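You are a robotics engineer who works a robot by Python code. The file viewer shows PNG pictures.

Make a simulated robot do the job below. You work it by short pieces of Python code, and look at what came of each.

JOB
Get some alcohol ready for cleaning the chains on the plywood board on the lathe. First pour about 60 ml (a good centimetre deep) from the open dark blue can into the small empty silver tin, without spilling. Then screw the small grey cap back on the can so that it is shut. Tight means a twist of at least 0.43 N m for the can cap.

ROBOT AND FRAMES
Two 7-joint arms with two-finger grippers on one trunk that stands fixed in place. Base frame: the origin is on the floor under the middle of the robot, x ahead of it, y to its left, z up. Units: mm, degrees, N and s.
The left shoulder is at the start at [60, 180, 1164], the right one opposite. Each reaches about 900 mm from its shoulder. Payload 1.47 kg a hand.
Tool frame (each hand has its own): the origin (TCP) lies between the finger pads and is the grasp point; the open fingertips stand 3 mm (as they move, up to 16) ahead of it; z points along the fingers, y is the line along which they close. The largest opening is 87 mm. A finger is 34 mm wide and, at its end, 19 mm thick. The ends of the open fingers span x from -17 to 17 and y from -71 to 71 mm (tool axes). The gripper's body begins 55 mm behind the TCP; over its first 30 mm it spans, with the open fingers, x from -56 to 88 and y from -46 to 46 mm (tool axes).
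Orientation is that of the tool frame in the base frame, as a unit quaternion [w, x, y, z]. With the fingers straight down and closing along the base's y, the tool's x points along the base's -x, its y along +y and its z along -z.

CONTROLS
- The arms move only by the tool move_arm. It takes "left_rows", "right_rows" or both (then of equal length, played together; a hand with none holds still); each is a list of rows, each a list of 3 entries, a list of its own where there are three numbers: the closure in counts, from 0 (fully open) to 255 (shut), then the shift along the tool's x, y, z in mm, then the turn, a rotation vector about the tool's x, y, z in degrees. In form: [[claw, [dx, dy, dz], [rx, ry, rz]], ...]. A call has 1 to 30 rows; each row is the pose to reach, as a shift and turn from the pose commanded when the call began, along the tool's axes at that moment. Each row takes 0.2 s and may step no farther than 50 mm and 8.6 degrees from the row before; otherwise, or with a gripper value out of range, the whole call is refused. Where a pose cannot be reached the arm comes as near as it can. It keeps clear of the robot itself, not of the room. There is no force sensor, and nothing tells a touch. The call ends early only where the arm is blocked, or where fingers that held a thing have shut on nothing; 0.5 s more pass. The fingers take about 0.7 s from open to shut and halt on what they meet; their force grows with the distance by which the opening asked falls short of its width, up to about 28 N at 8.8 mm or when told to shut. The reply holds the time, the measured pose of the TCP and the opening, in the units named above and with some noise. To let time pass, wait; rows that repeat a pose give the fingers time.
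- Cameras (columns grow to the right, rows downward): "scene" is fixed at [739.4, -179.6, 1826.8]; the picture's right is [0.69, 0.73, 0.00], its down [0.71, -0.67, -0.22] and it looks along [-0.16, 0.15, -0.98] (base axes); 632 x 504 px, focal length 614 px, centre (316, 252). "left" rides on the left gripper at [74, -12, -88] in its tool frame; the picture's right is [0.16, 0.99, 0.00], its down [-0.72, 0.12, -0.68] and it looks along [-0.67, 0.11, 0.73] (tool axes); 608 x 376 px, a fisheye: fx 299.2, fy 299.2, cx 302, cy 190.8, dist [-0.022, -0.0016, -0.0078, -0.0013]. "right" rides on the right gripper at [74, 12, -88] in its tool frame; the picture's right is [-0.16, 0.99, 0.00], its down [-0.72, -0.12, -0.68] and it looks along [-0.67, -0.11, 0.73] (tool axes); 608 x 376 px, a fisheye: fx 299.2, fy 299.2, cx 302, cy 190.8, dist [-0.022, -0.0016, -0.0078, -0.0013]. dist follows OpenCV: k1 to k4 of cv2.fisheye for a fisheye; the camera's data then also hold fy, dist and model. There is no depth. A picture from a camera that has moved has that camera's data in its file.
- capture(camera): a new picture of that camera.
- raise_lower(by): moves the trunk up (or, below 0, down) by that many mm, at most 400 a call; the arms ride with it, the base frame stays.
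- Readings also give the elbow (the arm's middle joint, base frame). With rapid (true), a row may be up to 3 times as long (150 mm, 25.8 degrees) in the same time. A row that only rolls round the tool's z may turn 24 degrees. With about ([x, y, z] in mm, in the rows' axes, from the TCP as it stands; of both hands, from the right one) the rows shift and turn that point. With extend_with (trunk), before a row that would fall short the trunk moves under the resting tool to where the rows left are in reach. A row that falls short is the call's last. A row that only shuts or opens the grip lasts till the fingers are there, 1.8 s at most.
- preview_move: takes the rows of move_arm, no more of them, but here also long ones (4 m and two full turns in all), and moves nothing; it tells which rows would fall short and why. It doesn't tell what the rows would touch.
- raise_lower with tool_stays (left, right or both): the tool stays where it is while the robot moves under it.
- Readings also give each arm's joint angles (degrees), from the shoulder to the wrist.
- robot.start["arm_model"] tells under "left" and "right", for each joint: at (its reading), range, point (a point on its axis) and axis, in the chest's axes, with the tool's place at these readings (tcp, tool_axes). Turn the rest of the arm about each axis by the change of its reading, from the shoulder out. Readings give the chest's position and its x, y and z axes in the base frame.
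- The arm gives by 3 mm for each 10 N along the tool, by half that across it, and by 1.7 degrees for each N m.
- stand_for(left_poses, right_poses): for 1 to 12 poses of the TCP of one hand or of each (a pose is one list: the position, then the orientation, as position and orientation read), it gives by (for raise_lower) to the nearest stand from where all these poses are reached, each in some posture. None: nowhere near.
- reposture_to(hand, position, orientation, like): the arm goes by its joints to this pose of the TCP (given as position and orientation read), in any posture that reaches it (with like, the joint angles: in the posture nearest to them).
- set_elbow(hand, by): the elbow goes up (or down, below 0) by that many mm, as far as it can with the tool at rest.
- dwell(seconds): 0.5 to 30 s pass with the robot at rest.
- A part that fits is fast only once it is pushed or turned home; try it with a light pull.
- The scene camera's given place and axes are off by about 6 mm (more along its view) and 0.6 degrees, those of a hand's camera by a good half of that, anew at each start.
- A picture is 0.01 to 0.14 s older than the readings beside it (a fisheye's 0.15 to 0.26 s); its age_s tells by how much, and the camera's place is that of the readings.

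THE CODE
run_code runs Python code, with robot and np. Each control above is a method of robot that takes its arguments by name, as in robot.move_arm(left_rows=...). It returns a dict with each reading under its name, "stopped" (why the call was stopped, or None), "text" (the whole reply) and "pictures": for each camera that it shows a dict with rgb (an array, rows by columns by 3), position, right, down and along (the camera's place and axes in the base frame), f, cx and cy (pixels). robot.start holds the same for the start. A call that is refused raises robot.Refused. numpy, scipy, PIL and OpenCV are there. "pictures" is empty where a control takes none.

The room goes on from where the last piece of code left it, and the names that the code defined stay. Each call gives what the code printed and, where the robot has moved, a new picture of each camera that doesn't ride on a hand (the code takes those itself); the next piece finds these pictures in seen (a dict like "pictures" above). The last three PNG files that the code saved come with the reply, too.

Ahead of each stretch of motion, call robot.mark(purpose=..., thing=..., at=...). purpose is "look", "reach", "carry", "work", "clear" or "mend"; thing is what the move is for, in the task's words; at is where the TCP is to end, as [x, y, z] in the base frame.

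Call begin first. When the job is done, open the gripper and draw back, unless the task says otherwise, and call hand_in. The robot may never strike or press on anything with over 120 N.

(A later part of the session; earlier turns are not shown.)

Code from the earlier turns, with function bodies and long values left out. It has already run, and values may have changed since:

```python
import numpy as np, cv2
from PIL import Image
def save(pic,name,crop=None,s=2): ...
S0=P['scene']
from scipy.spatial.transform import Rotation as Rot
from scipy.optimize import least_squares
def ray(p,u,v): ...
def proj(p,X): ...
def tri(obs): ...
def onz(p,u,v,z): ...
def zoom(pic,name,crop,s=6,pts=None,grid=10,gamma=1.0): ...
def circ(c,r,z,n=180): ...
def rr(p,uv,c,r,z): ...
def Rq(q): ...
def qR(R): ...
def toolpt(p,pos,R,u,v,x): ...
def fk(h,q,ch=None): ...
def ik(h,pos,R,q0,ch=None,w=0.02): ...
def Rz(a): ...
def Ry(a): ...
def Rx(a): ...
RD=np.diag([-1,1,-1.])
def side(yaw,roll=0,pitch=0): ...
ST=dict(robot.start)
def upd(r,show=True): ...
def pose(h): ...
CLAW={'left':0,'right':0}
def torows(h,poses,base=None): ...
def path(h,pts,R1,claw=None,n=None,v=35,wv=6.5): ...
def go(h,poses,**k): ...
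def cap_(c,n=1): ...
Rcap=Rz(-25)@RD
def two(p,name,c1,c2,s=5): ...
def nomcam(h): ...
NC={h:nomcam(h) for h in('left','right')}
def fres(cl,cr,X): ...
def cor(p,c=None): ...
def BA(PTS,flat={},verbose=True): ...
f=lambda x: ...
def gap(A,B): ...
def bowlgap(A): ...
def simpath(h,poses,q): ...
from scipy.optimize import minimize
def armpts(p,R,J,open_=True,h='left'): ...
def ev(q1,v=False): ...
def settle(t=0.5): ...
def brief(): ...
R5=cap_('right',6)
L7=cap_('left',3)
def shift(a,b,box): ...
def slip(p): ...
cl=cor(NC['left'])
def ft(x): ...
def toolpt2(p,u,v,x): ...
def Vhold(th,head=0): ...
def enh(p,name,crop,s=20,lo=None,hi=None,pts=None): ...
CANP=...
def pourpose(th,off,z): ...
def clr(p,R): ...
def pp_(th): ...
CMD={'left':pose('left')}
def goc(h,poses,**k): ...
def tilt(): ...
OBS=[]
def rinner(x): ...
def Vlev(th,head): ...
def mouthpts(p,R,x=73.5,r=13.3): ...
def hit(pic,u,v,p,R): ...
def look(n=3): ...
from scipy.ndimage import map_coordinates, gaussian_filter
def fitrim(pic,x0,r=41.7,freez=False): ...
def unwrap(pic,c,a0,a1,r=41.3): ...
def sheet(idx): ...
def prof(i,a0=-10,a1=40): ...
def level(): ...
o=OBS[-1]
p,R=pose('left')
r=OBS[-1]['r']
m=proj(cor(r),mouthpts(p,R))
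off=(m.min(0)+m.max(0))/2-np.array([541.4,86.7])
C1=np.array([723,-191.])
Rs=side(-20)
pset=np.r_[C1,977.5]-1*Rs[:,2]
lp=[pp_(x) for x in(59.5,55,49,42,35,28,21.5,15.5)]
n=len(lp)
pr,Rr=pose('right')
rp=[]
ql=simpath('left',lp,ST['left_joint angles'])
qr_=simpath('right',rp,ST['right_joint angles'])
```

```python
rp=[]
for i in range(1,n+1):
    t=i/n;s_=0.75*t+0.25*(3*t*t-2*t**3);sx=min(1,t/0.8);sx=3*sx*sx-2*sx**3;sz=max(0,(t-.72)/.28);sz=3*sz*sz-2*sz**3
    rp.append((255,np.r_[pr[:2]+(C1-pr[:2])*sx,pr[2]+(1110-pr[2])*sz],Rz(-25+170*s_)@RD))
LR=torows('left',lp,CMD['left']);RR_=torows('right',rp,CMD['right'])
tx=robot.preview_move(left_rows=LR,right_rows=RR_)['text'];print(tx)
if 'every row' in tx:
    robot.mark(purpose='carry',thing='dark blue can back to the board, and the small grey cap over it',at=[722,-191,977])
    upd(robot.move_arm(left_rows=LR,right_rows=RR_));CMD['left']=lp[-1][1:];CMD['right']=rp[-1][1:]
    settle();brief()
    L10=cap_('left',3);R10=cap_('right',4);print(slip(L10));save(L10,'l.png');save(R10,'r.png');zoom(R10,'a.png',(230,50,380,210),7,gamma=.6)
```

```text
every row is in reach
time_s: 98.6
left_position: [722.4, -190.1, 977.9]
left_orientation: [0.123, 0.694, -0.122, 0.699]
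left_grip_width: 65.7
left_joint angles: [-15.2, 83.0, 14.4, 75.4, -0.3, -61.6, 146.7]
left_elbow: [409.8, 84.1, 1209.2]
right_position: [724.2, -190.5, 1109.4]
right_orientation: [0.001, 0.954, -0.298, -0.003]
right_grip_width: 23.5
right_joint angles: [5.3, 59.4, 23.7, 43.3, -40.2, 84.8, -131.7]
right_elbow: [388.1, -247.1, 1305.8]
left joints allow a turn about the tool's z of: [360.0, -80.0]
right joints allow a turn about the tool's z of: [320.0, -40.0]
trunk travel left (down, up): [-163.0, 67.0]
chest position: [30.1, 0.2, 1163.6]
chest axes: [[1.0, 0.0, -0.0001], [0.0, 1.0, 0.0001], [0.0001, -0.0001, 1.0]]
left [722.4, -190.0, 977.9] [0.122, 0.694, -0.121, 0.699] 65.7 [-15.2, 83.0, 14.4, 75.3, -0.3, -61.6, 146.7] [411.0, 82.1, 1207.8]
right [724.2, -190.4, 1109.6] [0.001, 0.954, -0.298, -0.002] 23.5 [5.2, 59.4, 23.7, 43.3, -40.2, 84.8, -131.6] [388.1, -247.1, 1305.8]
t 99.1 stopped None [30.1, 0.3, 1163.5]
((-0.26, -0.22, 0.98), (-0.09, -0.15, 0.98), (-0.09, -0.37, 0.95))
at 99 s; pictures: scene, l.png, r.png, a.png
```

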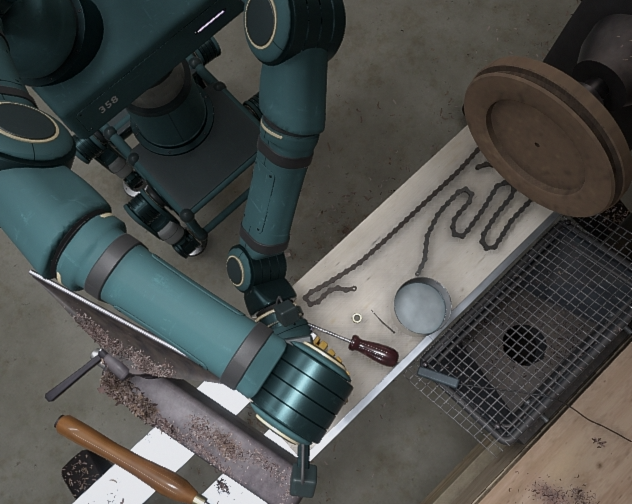

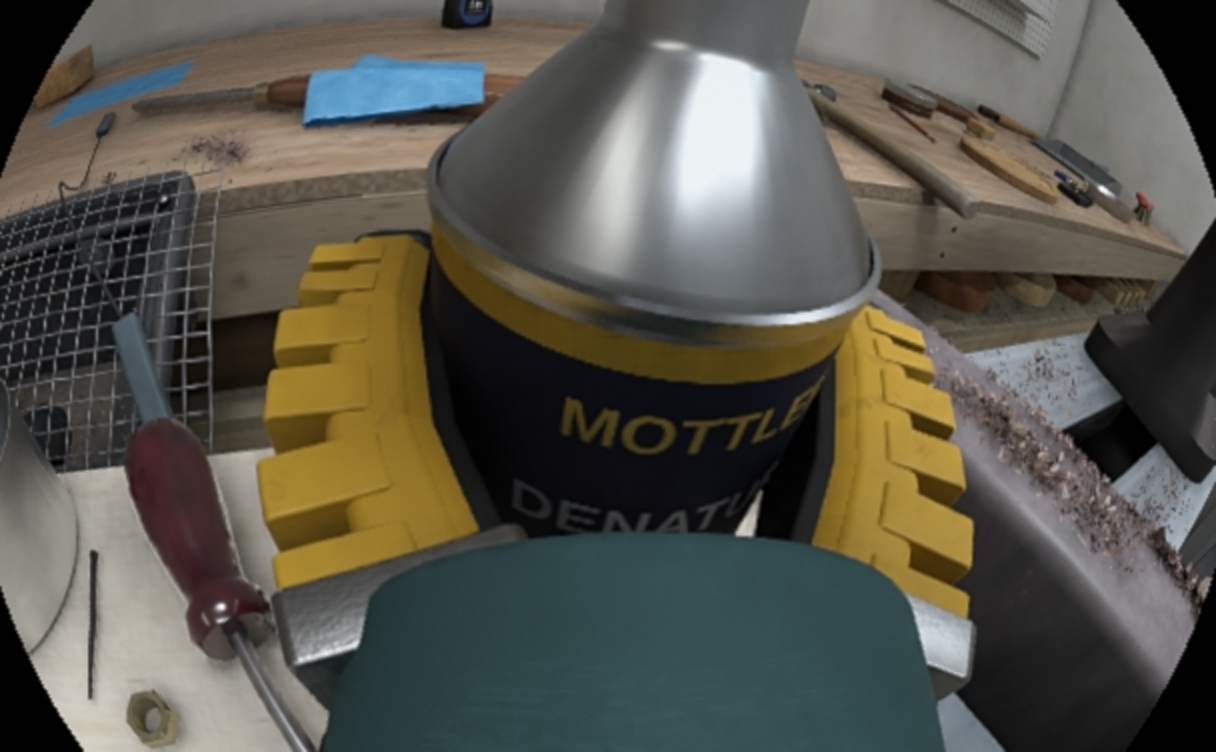

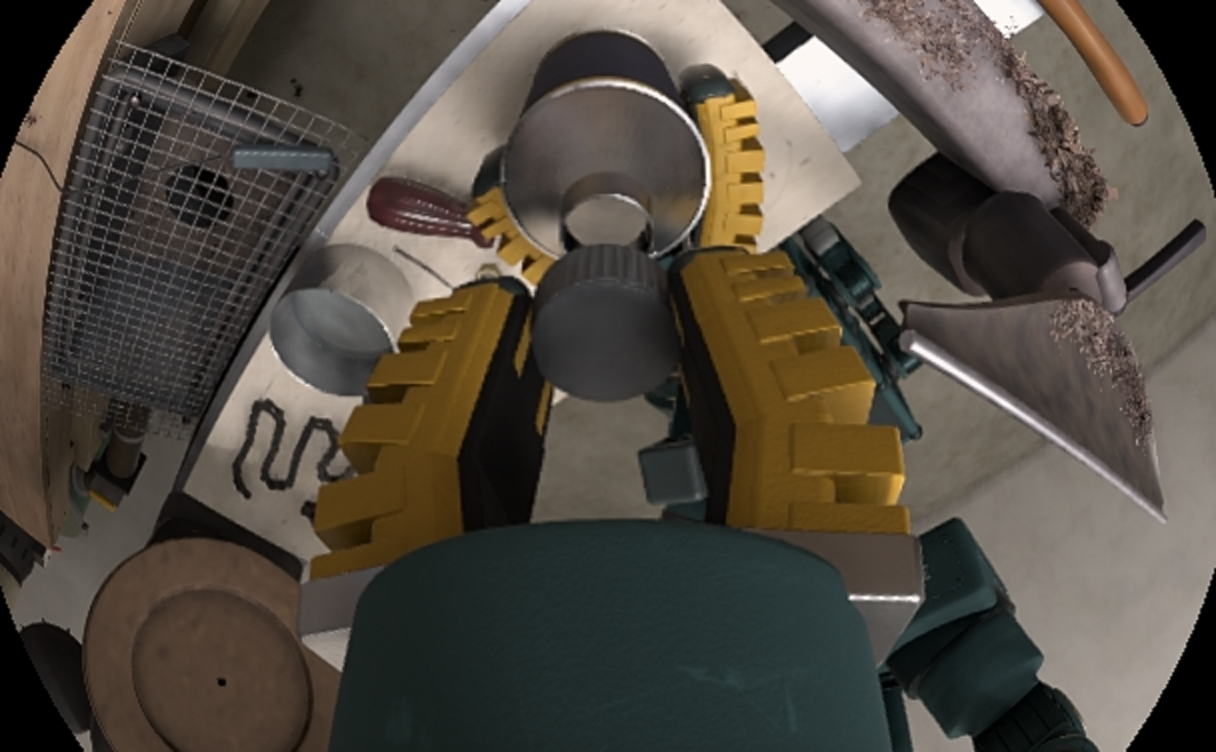

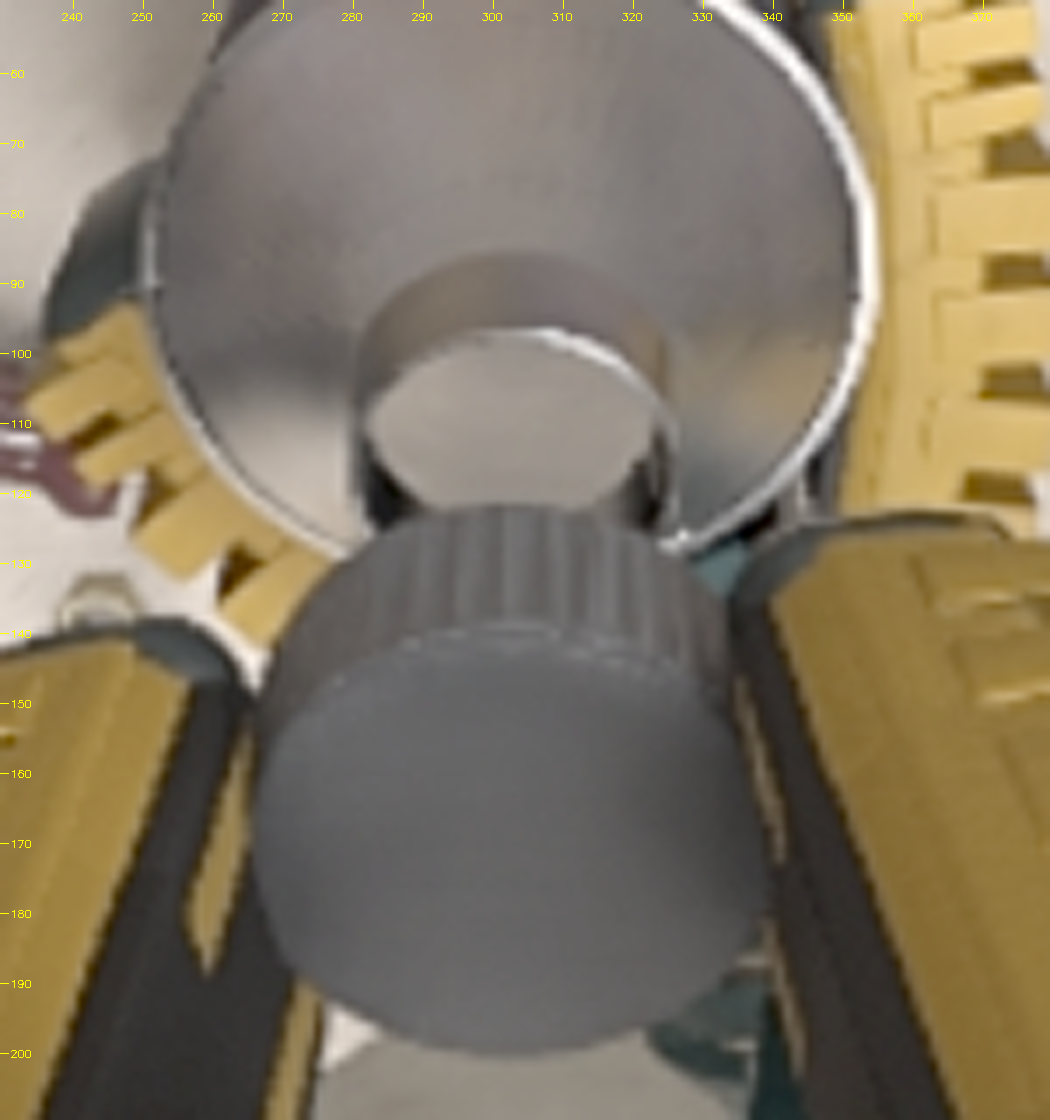

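```python
cr=cor(NC['right'])
def rt(uv,c,r,z):
    out=[]
    for u,v in uv:
        o,d=ray(cr,u,v);X=o+d*(z-o[2])/d[2];out.append(np.hypot(*(X[:2]-c))-r)
    return out
ctop=[(265,167),(339.7,170),(303,200.3),(303,138.3),(272,187.5),(329,192),(276,147.3),(327,146.3),(285,196.7),(320,197)]
cbot=[(303,121.7),(285,125.2),(320,124.7),(273,133.5),(330,132)]
for z in(3,5.5,8):
    s=least_squares(lambda x:np.r_[rt(ctop,x[:2],x[2],z),rt(cbot,x[:2],x[2],x[3])],[0,0,16,20]);print('cap',z,s.x.round(2),s.fun.round(1))
mt=[(279.7,117),(326.7,117),(303,96),(290,99.3),(316,99.2),(282,108),(324,107.5)]
mb=[(303,85.3),(290,88.3),(316,88.5),(283,95),(323,95.5)]
rimR=[(249.8,85),(355.3,87),(303,39),(262,118),(343,117),(344,58),(258,62),(277,129),(328,129)]
pr,Rr=pose('right');pl,Rl=pose('left')
print('mouth from left hand',Rr.T@(pl+Rl@[73.5,0,1]-pr), 'axis',Rr.T@Rl[:,0])
for z in(56,58.2,60.5):
    s=least_squares(lambda x:np.r_[rt(mt,x[:2],x[2],z),rt(mb,x[:2],x[2],x[3])],[0,0,13,70]);print('mouth',z,s.x.round(2),s.fun.round(1))
    s=least_squares(lambda x:np.r_[rt(rimR,x[:2],x[2],z+38.8)],[0,0,35]);print('  rim',s.x.round(2),s.fun.round(1))
    s=least_squares(lambda x:np.r_[rt([(303,14.5),(285,18.5),(321,19)],x[:2],35.3,z+154)],[0,0]);print('  foot',s.x.round(2),s.fun.round(1))
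print('rest end',tri([(cor(R10),453,171),(cor(S0),240.5,383)]))
print(shift(R5,R10,(262,124,342,203)))
```

```text
cap 3 [ 2.33  0.01 15.7  16.65] [-0.5 -0.7  0.3  0.5 -0.3  0.1  0.1 -0.   0.1  0.2 -0.2 -0.   0.2  0.2 -0. ]
cap 5.5 [ 0.29 -0.31 16.12 19.51] [-0.5 -0.7  0.3  0.6 -0.3  0.1  0.1 -0.   0.1  0.2 -0.2 -0.   0.2  0.2 -0. ]
cap 8 [-1.74 -0.64 16.54 22.38] [-0.5 -0.7  0.3  0.6 -0.3  0.1  0.1 -0.   0.1  0.2 -0.2 -0.   0.2  0.2 -0. ]
mouth from left hand [-1.06916064  0.38152702 58.19991477] axis [-0.0102363   0.00478547 -0.99993616]
mouth 56 [-1.78 -0.22 13.09 71.78] [-0.1 -0.  -0.   0.1  0.1 -0.2 -0.2 -0.3  0.1  0.   0.3  0.2]
  rim [-2.26 -0.58 35.43] [-0.2 -0.1  0.4  0.1 -0.3 -0.1 -0.2  0.2  0.3]
  foot [-3.63 -0.4 ] [-0.2  0.1  0.1]
mouth 58.2 [-2.99 -0.41 13.29 74.21] [-0.1 -0.  -0.   0.1  0.1 -0.2 -0.2 -0.3  0.1  0.   0.4  0.2]
  rim [-3.21 -0.73 35.86] [-0.2 -0.1  0.4  0.1 -0.3 -0.1 -0.2  0.2  0.3]
  foot [-3.95 -0.44] [-0.2  0.1  0.1]
mouth 60.5 [-4.24 -0.6  13.5  76.76] [-0.1 -0.  -0.   0.1  0.1 -0.2 -0.2 -0.3  0.1  0.   0.4  0.2]
  rim [-4.21 -0.88 36.3 ] [-0.2 -0.1  0.4  0.1 -0.3 -0.1 -0.2  0.2  0.3]
  foot [-4.29 -0.48] [-0.3  0.2  0.2]
rest end (array([ 663.7, -241.4, 1091.2]), [1.0, 1.0])
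(-0.05, -1.86, 0.56)
at 99 s; pictures: none, as the robot has not moved
```

```python
robot.mark(purpose='carry',thing='small grey cap onto the can',at=[722.5,-189.5,1062])
def rel(h,rows,**k):
    r=robot.move_arm(**{h+'_rows':rows},**k);upd(r,False)
    p,R=CMD[h];CMD[h]=(p+R@np.array(rows[-1][1]),R@Rot.from_rotvec(np.radians(rows[-1][2])).as_matrix());CLAW[h]=rows[-1][0]
    if r['stopped']: print('STOPPED',r['text'])
def err():
    for h in('right','left'):
        p,R=pose(h);print(h,p,'meas-cmd',(p-CMD[h][0]).round(1),np.degrees(Rot.from_matrix(R@CMD[h][1].T).as_rotvec()).round(2),ST[h+'_grip_width'],'j7',ST[h+'_joint angles'][6])
HIST=[]
def chk():
    settle();err();l=cap_('left',3);r=cap_('right',4);HIST.append((l,r));print('can',slip(l)[:2])
    zoom(r,'a.png',(230,70,380,215),7,gamma=.55);zoom(l,'l.png',(190,0,520,270),3,gamma=.7,grid=20)
err()
rel('right',[[255,[x,0,z],[0,0,0]] for x,z in((-.6,6),(-1.4,15),(-2,24),(-2,31),(-2,36),(-2,39.5),(-2,42))])
chk()
```

```text
right [ 724.2 -190.4 1109.6] meas-cmd [ 1.2  0.6 -0.4] [-0.04  0.25  0.31] 23.5 j7 -131.6
left [ 722.4 -190.   977.9] meas-cmd [0.3 0.7 0.4] [-0.15 -0.38  0.21] 65.7 j7 146.7
right [ 720.7 -189.7 1067.8] meas-cmd [-0.7  0.2 -0.2] [0.07 0.22 0.2 ] 23.5 j7 -129.1
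left [ 722.4 -190.1  977.9] meas-cmd [0.3 0.6 0.4] [-0.06 -0.32  0.3 ] 65.7 j7 146.7
can ((-0.26, -0.27, 0.98), (-0.09, -0.17, 0.98))
at 101 s; pictures: scene, a.png, l.png
```

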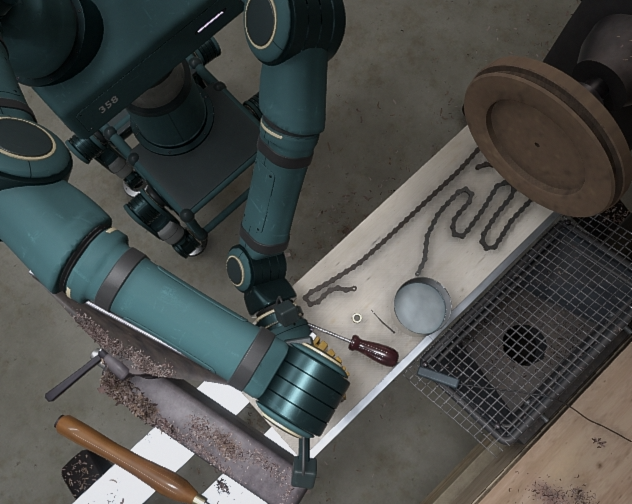

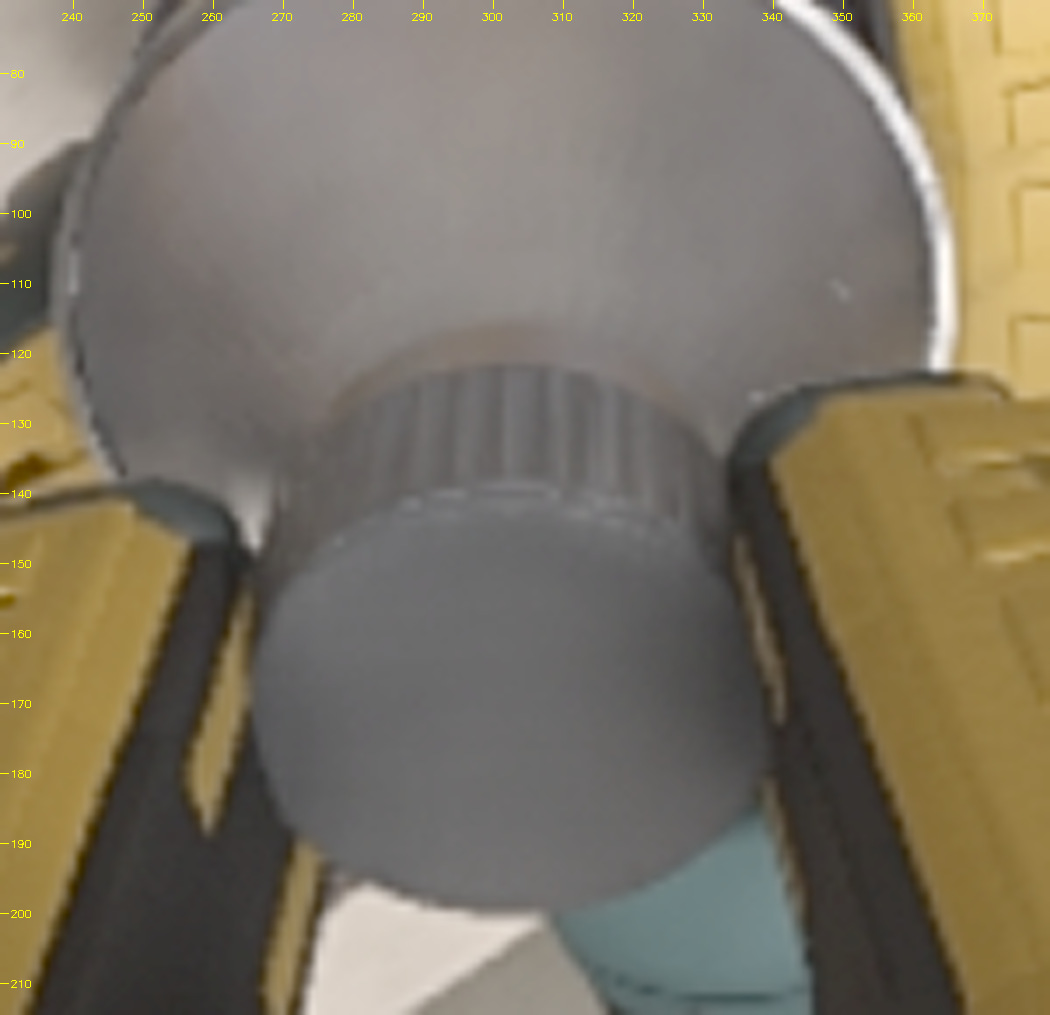

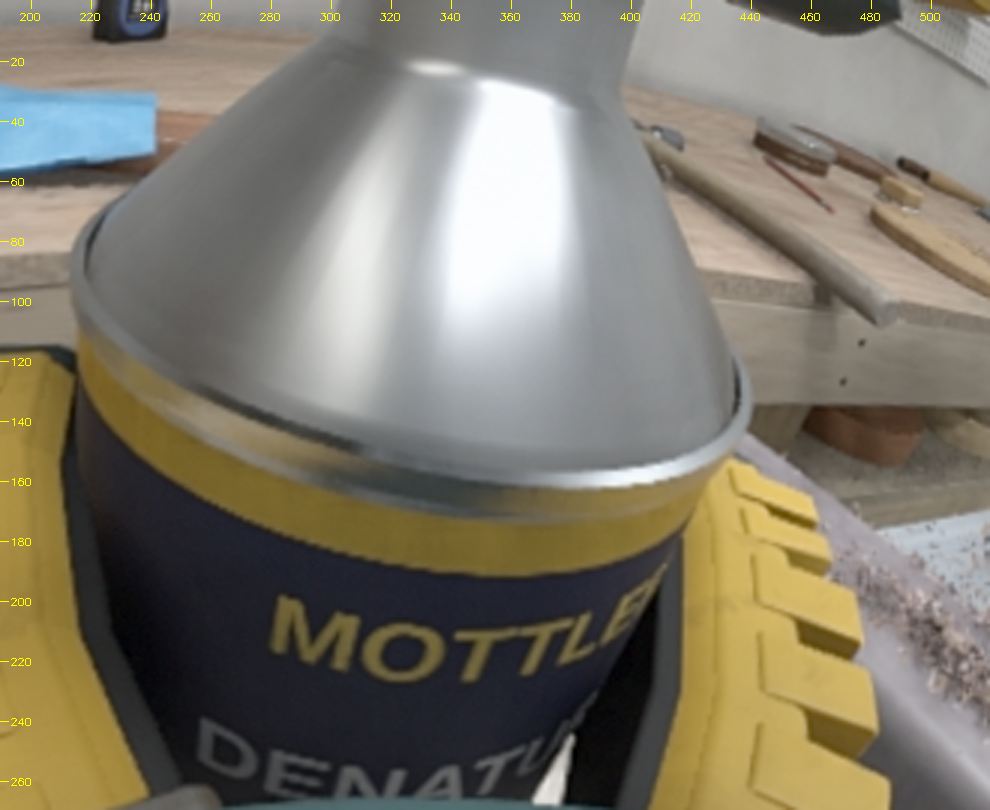

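```python
def rimfit(pic,x0,r=35.0):
    g=pic['rgbf'].mean(2);ridge=gaussian_filter(g,.8)-gaussian_filter(g,2.5);ridge=np.sqrt(gaussian_filter(np.maximum(ridge,0),.7))
    def sc(x):
        q=proj(cr,circ(x,r,x[2],240));ok=q[:,1]<118
        return -map_coordinates(ridge,[q[ok,1],q[ok,0]],order=1).mean()
    best=min(([x0[0]+a,x0[1]+b,x0[2]+c] for a in np.arange(-3,3.1,.5) for b in np.arange(-2,2.1,.5) for c in np.arange(-5,5.1,1)),key=sc)
    return minimize(sc,best,method='Nelder-Mead',options=dict(initial_simplex=np.array(best)+np.r_[np.zeros((1,3)),.4*np.eye(3)])).x.round(2)
print(rimfit(R10,[-2.4,-.6,95.5]),rimfit(HIST[-1][1],[0,0,53.5]))
rel('right',[[255,[x,0,z],[0,0,0]] for x,z in((.3,2),(.6,4),(.6,5.5))])
chk();print(rimfit(HIST[-1][1],[0,0,48.5]))
```

```text
[-2.88 -1.04 96.18] [-0.42 -1.   54.38]
right [ 721.4 -190.4 1062.5] meas-cmd [-0.5 -0.2  0. ] [0.14 0.44 0.2 ] 23.5 j7 -129.2
left [ 722.4 -190.4  978.1] meas-cmd [0.3 0.3 0.6] [ 0.12 -0.27  0.13] 65.6 j7 146.6
can ((0.38, -3.2, 0.96), (0.47, -1.98, 0.95))
[ 0.62 -0.78 48.41]
at 103 s; pictures: scene, a.png, l.png
```

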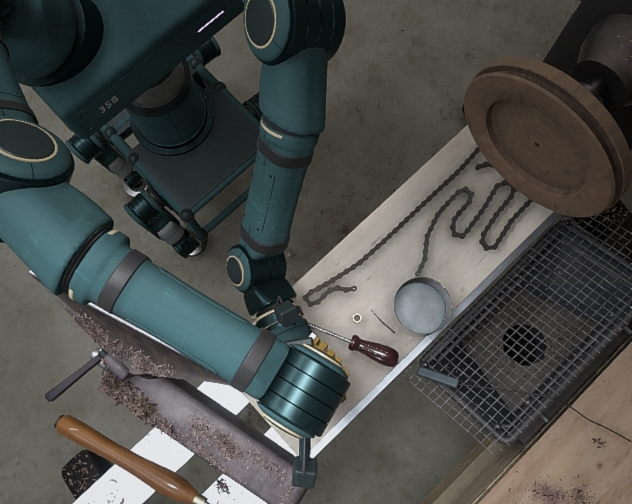

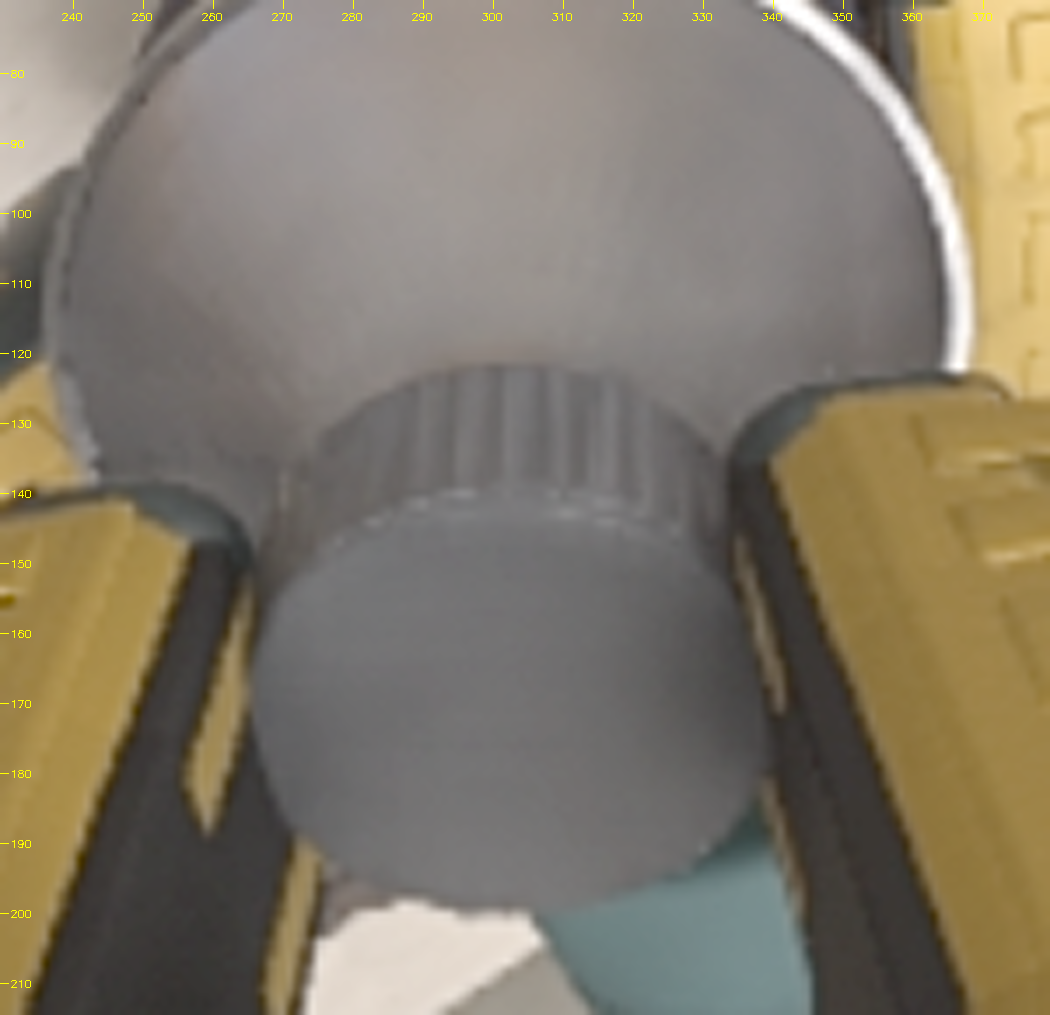

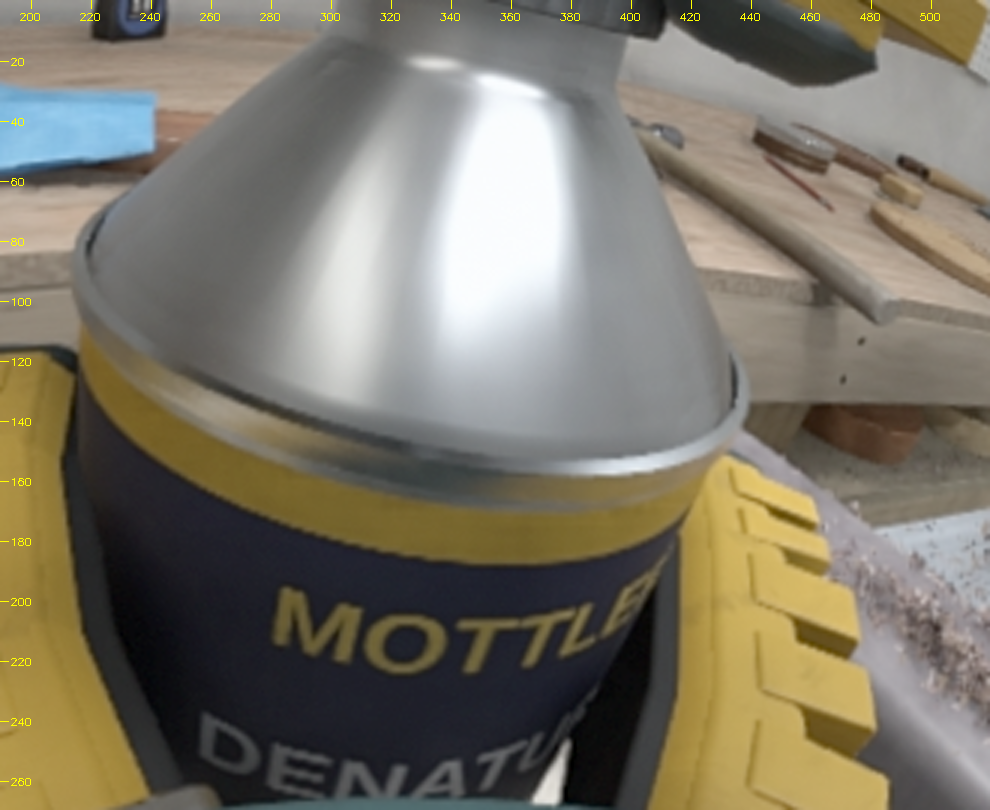

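```python
robot.mark(purpose='work',thing='screw the small grey cap on the can',at=[722,-190,1059])
def turn(angs,dz):
    rows=[[255,[0,0,dz*a/angs[-1]],[0,0,float(a)]] for a in angs]
    try: rel('right',rows)
    except robot.Refused as e:
        print('refused',e);n=int(np.ceil(angs[-1]/8.3));rel('right',[[255,[0,0,dz*i/n],[0,0,angs[-1]*i/n]] for i in range(1,n+1)])
turn([6,18,34,50,66,82,98,114,130,146,162,178,192,200],2.2)
chk();print(rimfit(HIST[-1][1],[0,0,46.5]));save(HIST[-1][1],'r.png')
```

```text
right [ 722.6 -190.1 1059.8] meas-cmd [ 0.7  0.1 -0.5] [0.21 0.15 0.23] 23.5 j7 59.7
left [ 721.6 -189.3  977.9] meas-cmd [-0.5  1.4  0.4] [-0.2  -0.21  0.13] 66.1 j7 146.8
can ((-0.11, -0.87, 0.99), (-0.13, -0.69, 0.96))
[ 1.35  0.95 43.43]
at 106 s; pictures: scene, a.png, l.png, r.png
```

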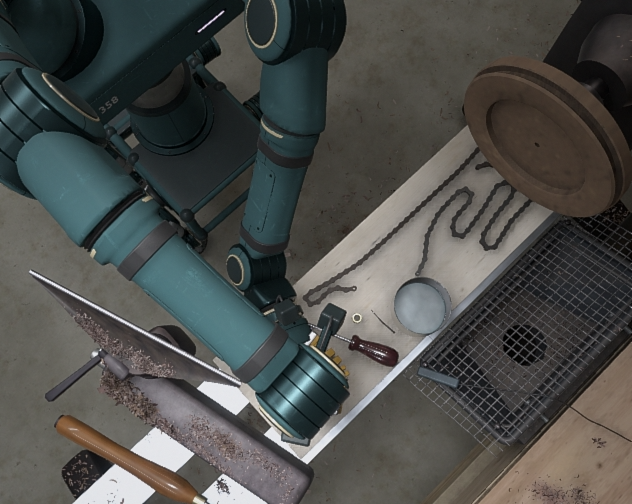

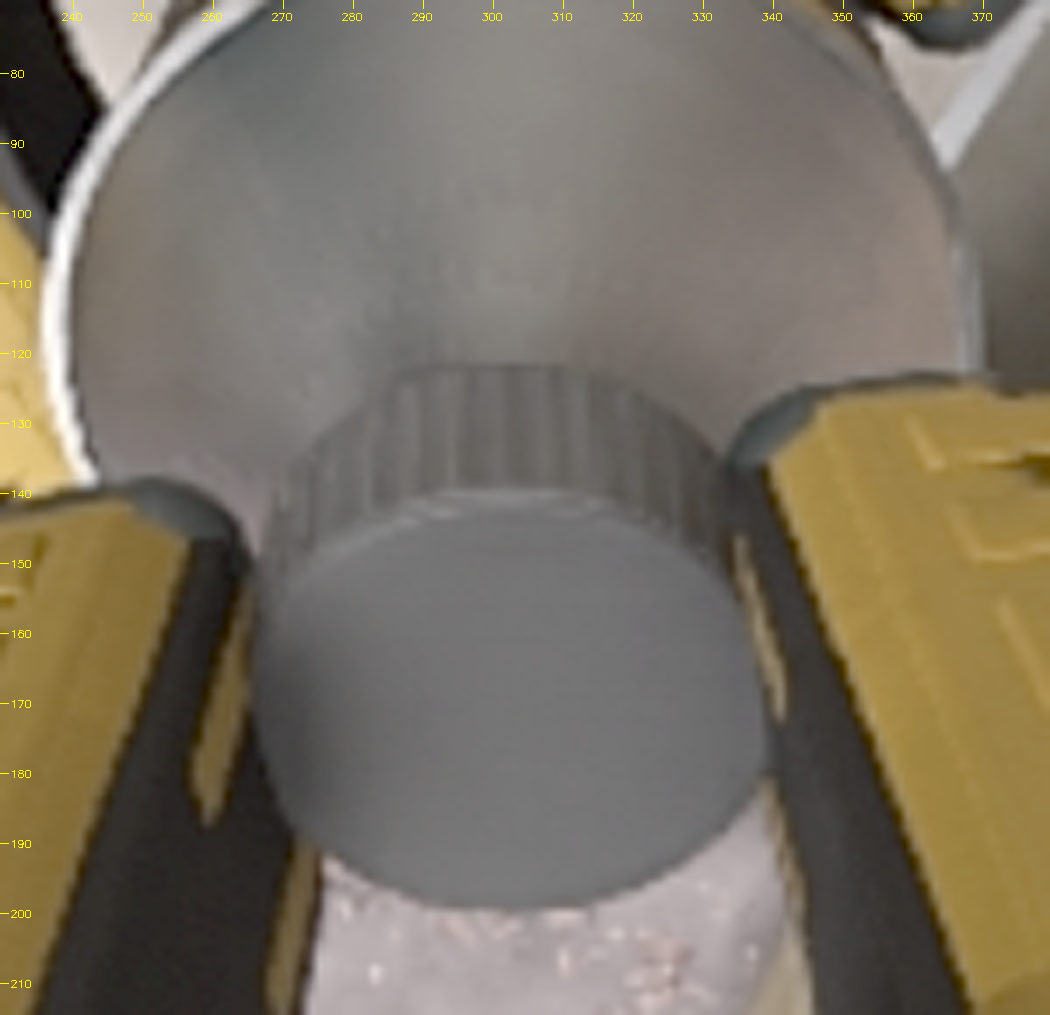

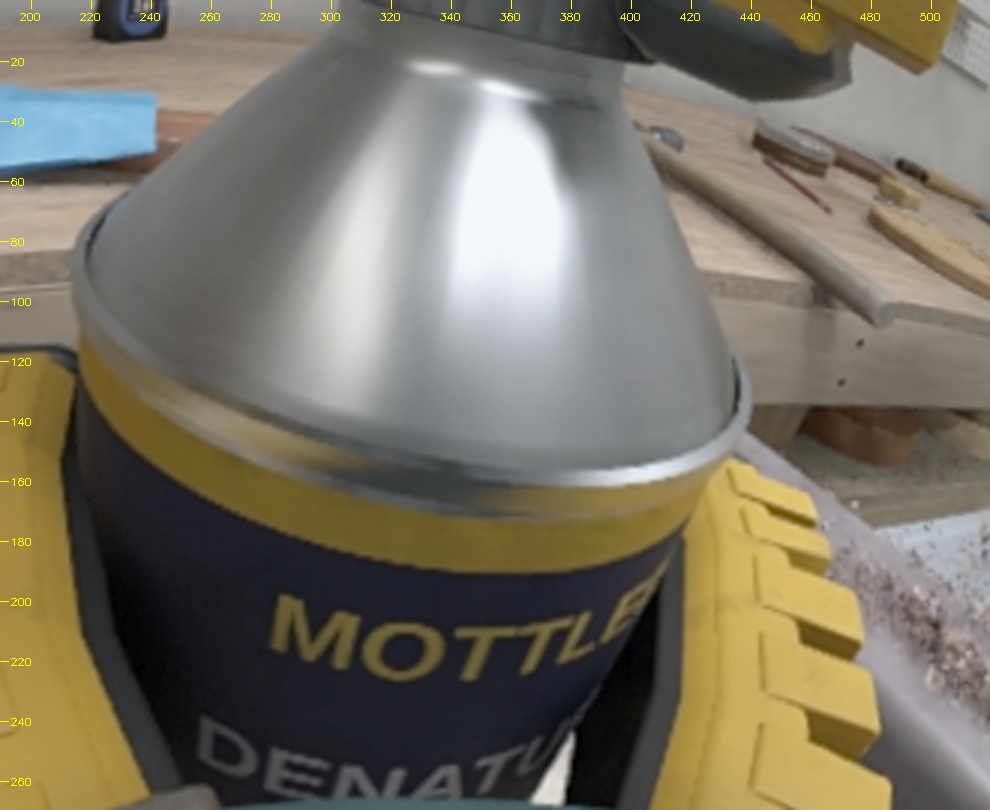

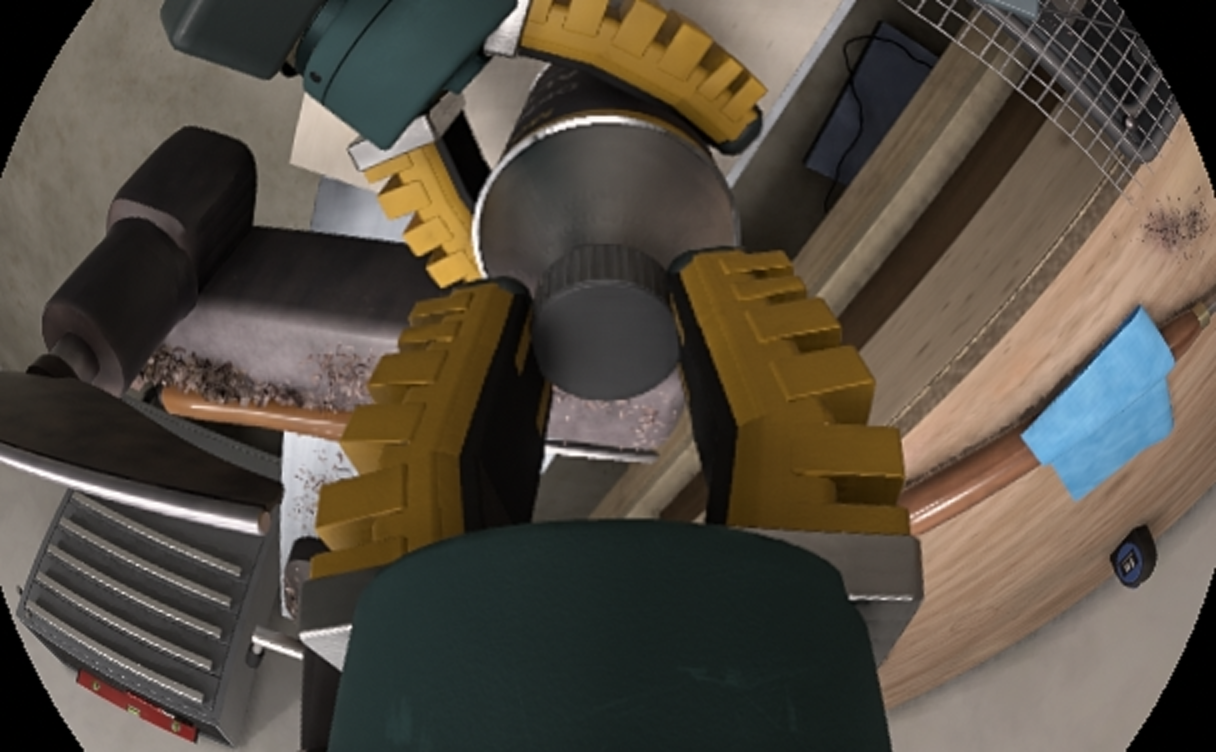

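```python
turn([8,22,38,54,66,75],0.8);print(ST['text'])
chk()
```

```text
time_s: 107.8
left_position: [722.2, -189.4, 978.0]
left_orientation: [0.13, 0.694, -0.13, 0.696]
left_grip_width: 68.2
left_joint angles: [-14.8, 82.5, 14.3, 75.9, -1.8, -60.6, 147.5]
left_elbow: [410.2, 89.3, 1210.6]
right_position: [721.7, -190.7, 1059.7]
right_orientation: [0.0, 0.902, 0.431, -0.001]
right_grip_width: 23.4
right_joint angles: [-10.3, 60.6, -21.9, 48.8, -1.2, 72.4, 128.4]
right_elbow: [392.4, -188.1, 1315.5]
right joints allow a turn about the tool's z of: [50.0, -320.0]
trunk travel left (down, up): [-163.0, 67.0]
chest position: [30.1, 0.0, 1163.1]
chest axes: [[1.0, 0.0, 0.0002], [0.0, 1.0, -0.0001], [-0.0002, 0.0001, 1.0]]
right [ 722.  -190.6 1059.7] meas-cmd [ 0.1 -0.4  0.2] [-0.05  0.1   0.93] 23.4 j7 128.6
left [ 721.8 -189.6  977.8] meas-cmd [-0.3  1.1  0.3] [ 0.02 -0.33 -0.76] 68.2 j7 147.3
can ((-17.31, -5.13, 0.52), (0.72, -3.36, 0.56))
at 108 s; pictures: scene, a.png, l.png
```

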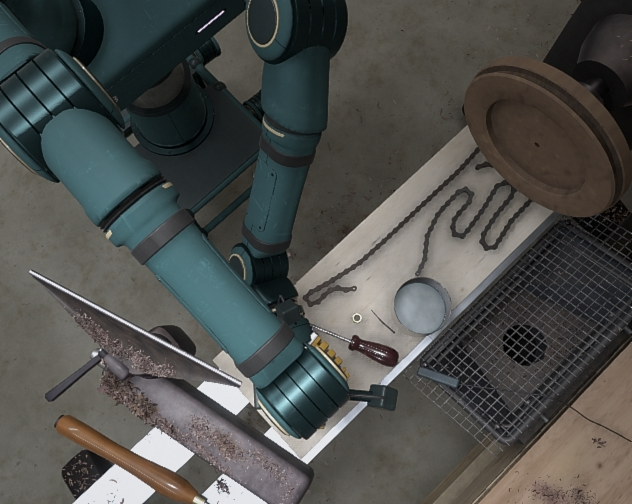

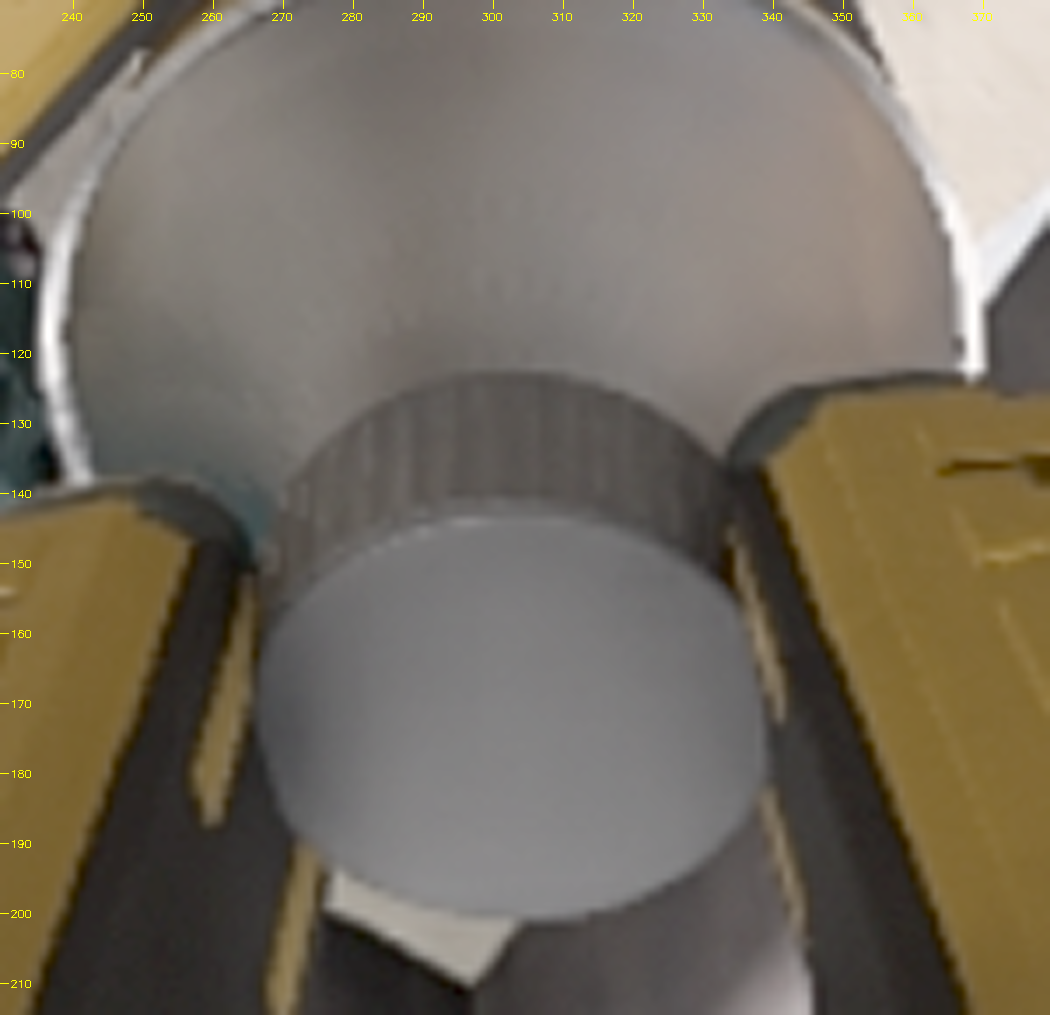

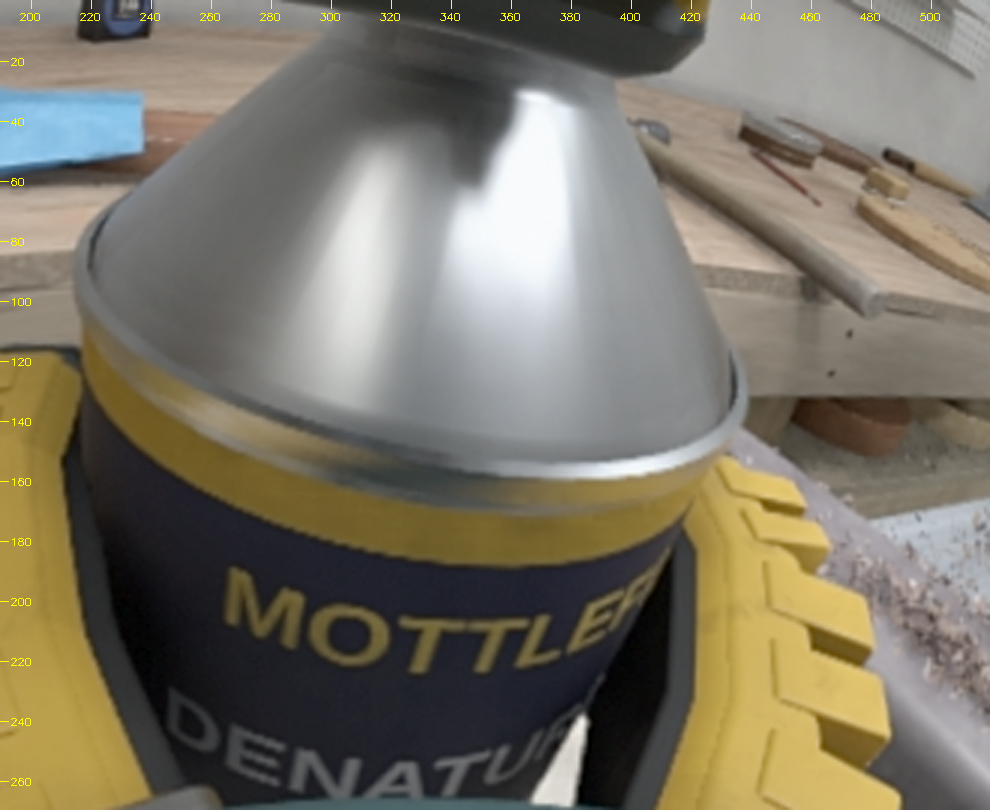

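```python
def yawcam(p): return np.degrees(np.arctan2(p['right'][1],p['right'][0]))
turn([4,9,13,15],1.2);err()
chk()
for (l,r),c in zip(HIST,(145,145,-55,-130,-145)): print(round((yawcam(r)-c-80.85+180)%360-180,2),round(yawcam(l),2))
print(shift(HIST[-2][0],HIST[-1][0],(262,185,380,228)))
zoom(HIST[-1][0],'l.png',(100,0,520,300),3,gamma=.7,grid=20)
```

```text
right [ 723.1 -191.5 1060. ] meas-cmd [ 1.2 -1.3  1.7] [-0.26 -0.32  0.75] 22.7 j7 142.7
left [ 719.5 -189.9  979. ] meas-cmd [-2.6  0.8  1.5] [-0.38 -0.26 -0.68] 62.4 j7 147.4
right [ 723.1 -191.4 1060.1] meas-cmd [ 1.2 -1.2  1.8] [-0.26 -0.32  0.75] 22.7 j7 142.7
left [ 719.5 -189.8  979. ] meas-cmd [-2.6  0.9  1.5] [-0.28 -0.2  -0.78] 62.4 j7 147.4
can ((9.49, -16.07, 0.42), (0.9, -16.15, 0.48))
0.28 -109.99
0.38 -110.03
0.39 -110.02
0.99 -110.88
0.7 -110.85
(9.54, -12.32, 0.56)
at 110 s; pictures: scene, a.png, l.png
```

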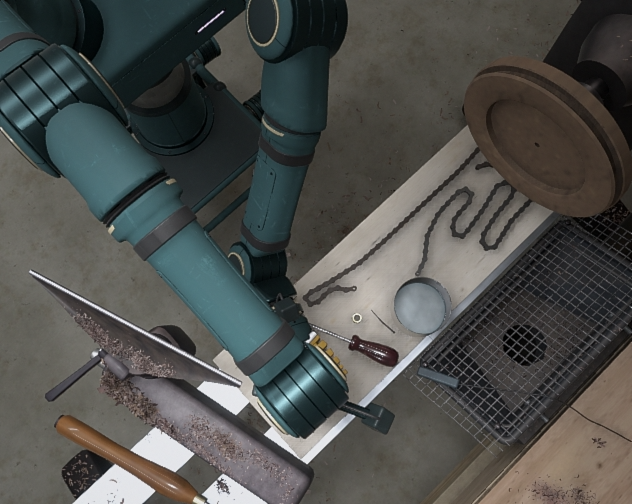

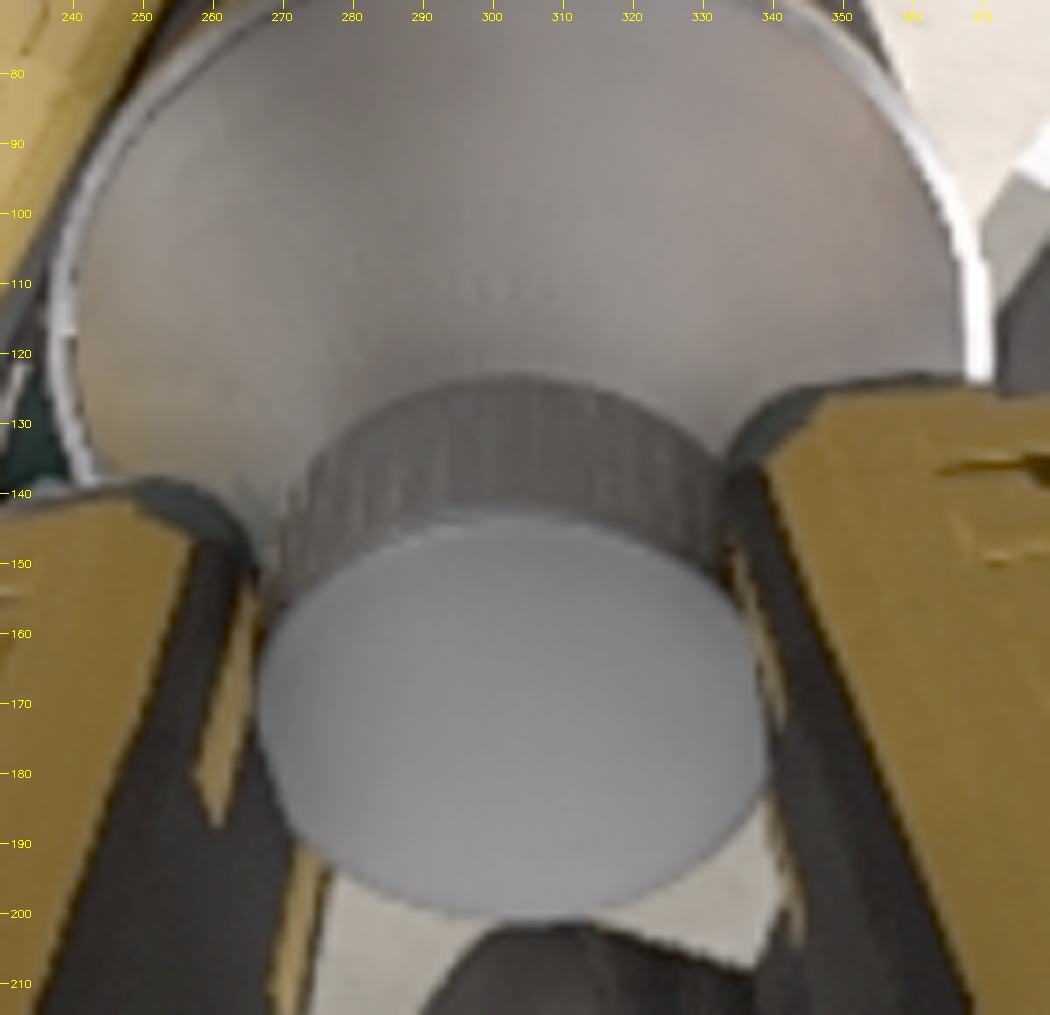

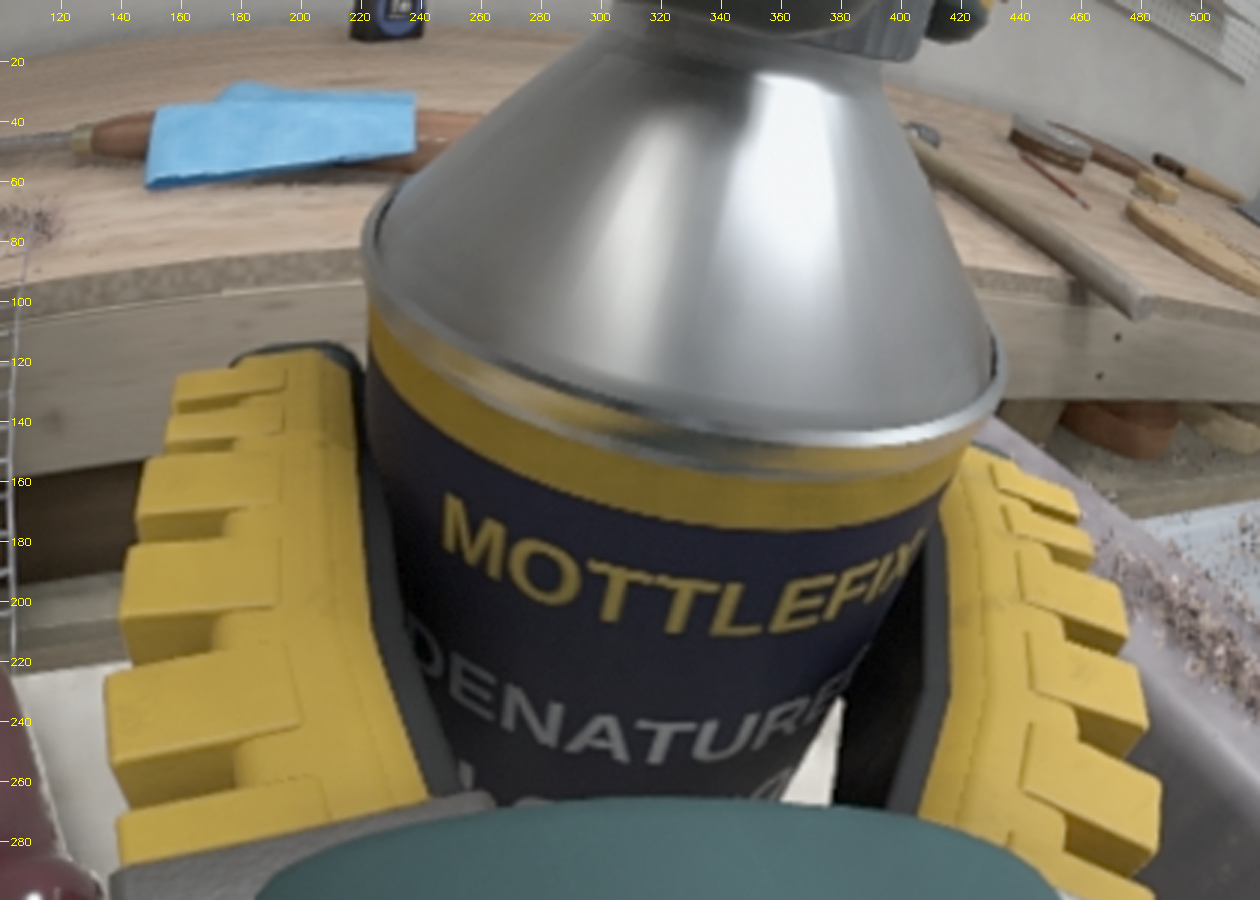

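```python
def canfit(pic,x0=(34.9,0.1,0.9)):
    g=pic['rgbf'];yel=gaussian_filter(g[...,0]+g[...,1]-2*g[...,2],1.0)
    a=np.radians(np.linspace(-48,48,100))
    def ring(x,dx,r=34.6): return np.c_[np.full(100,x[0]+dx),x[1]+r*np.sin(a),x[2]-r*np.cos(a)]
    def sm(X): q=proj(cl,X);return map_coordinates(yel,[q[:,1],q[:,0]],order=1)
    sc=lambda x:-(sm(ring(x,-7.2))-sm(ring(x,-8.8))).mean()
    return np.array(min(([x0[0],x0[1]+b,x0[2]+c] for b in np.arange(-3,3.1,.25) for c in np.arange(-20,10,.25)),key=sc))
def canunwrap(pic,x):
    A=np.radians(np.arange(-60,50,.1));H=np.arange(0,-22,-.1)+x[0]
    X=np.stack(np.broadcast_arrays(H[:,None],x[1]+34.6*np.sin(A)[None],x[2]-34.6*np.cos(A)[None]),-1)
    q=proj(cl,X.reshape(-1,3));return np.stack([map_coordinates(pic['rgbf'][...,k],[q[:,1],q[:,0]],order=1) for k in range(3)],-1).reshape(len(H),len(A),3)
def capunwrap(pic):
    A=np.radians(np.arange(-50,60,.1));H=np.linspace(18.5,7,80)
    X=np.stack(np.broadcast_arrays(.3+16.1*np.cos(A)[None],-.3+16.1*np.sin(A)[None],H[:,None]),-1)
    q=proj(cr,X.reshape(-1,3));g=map_coordinates(pic['rgbf'].mean(2),[q[:,1],q[:,0]],order=3).reshape(len(H),len(A))
    g=g/gaussian_filter(g,(0,50));return np.repeat(np.clip(128+900*(g-1),0,255)[...,None],3,2)
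U=[]
for l in (L7,HIST[2][0],HIST[3][0],HIST[4][0]):
    x=canfit(l,(34.9-(l['tcp'][0][2]-977.8),.1,.9));U.append(canunwrap(l,x))
    m=cv2.matchTemplate(U[-1].astype(np.float32),U[0][100:205,480:900].astype(np.float32),cv2.TM_CCOEFF_NORMED);j,i=np.unravel_index(m.argmax(),m.shape)
    print(x,'turn',(i-480)/10,(j-100)/10,m.max().round(2))
Image.fromarray(np.vstack(U+[capunwrap(h[1]) for h in HIST[1:]]).astype(np.uint8)).save('u.png');save(HIST[3][1],'a.png');save(HIST[4][1],'b.png')
```

```text
[34.9  -0.15 -0.6 ] turn 0.0 0.0 1.0
[34.8  -0.15 -0.35] turn -0.1 -0.1 0.99
[34.9 -0.4  0.4] turn -7.2 -0.1 0.98
[33.7  0.6  6.4] turn -19.9 0.0 0.94
at 110 s; pictures: u.png, a.png, b.png
```

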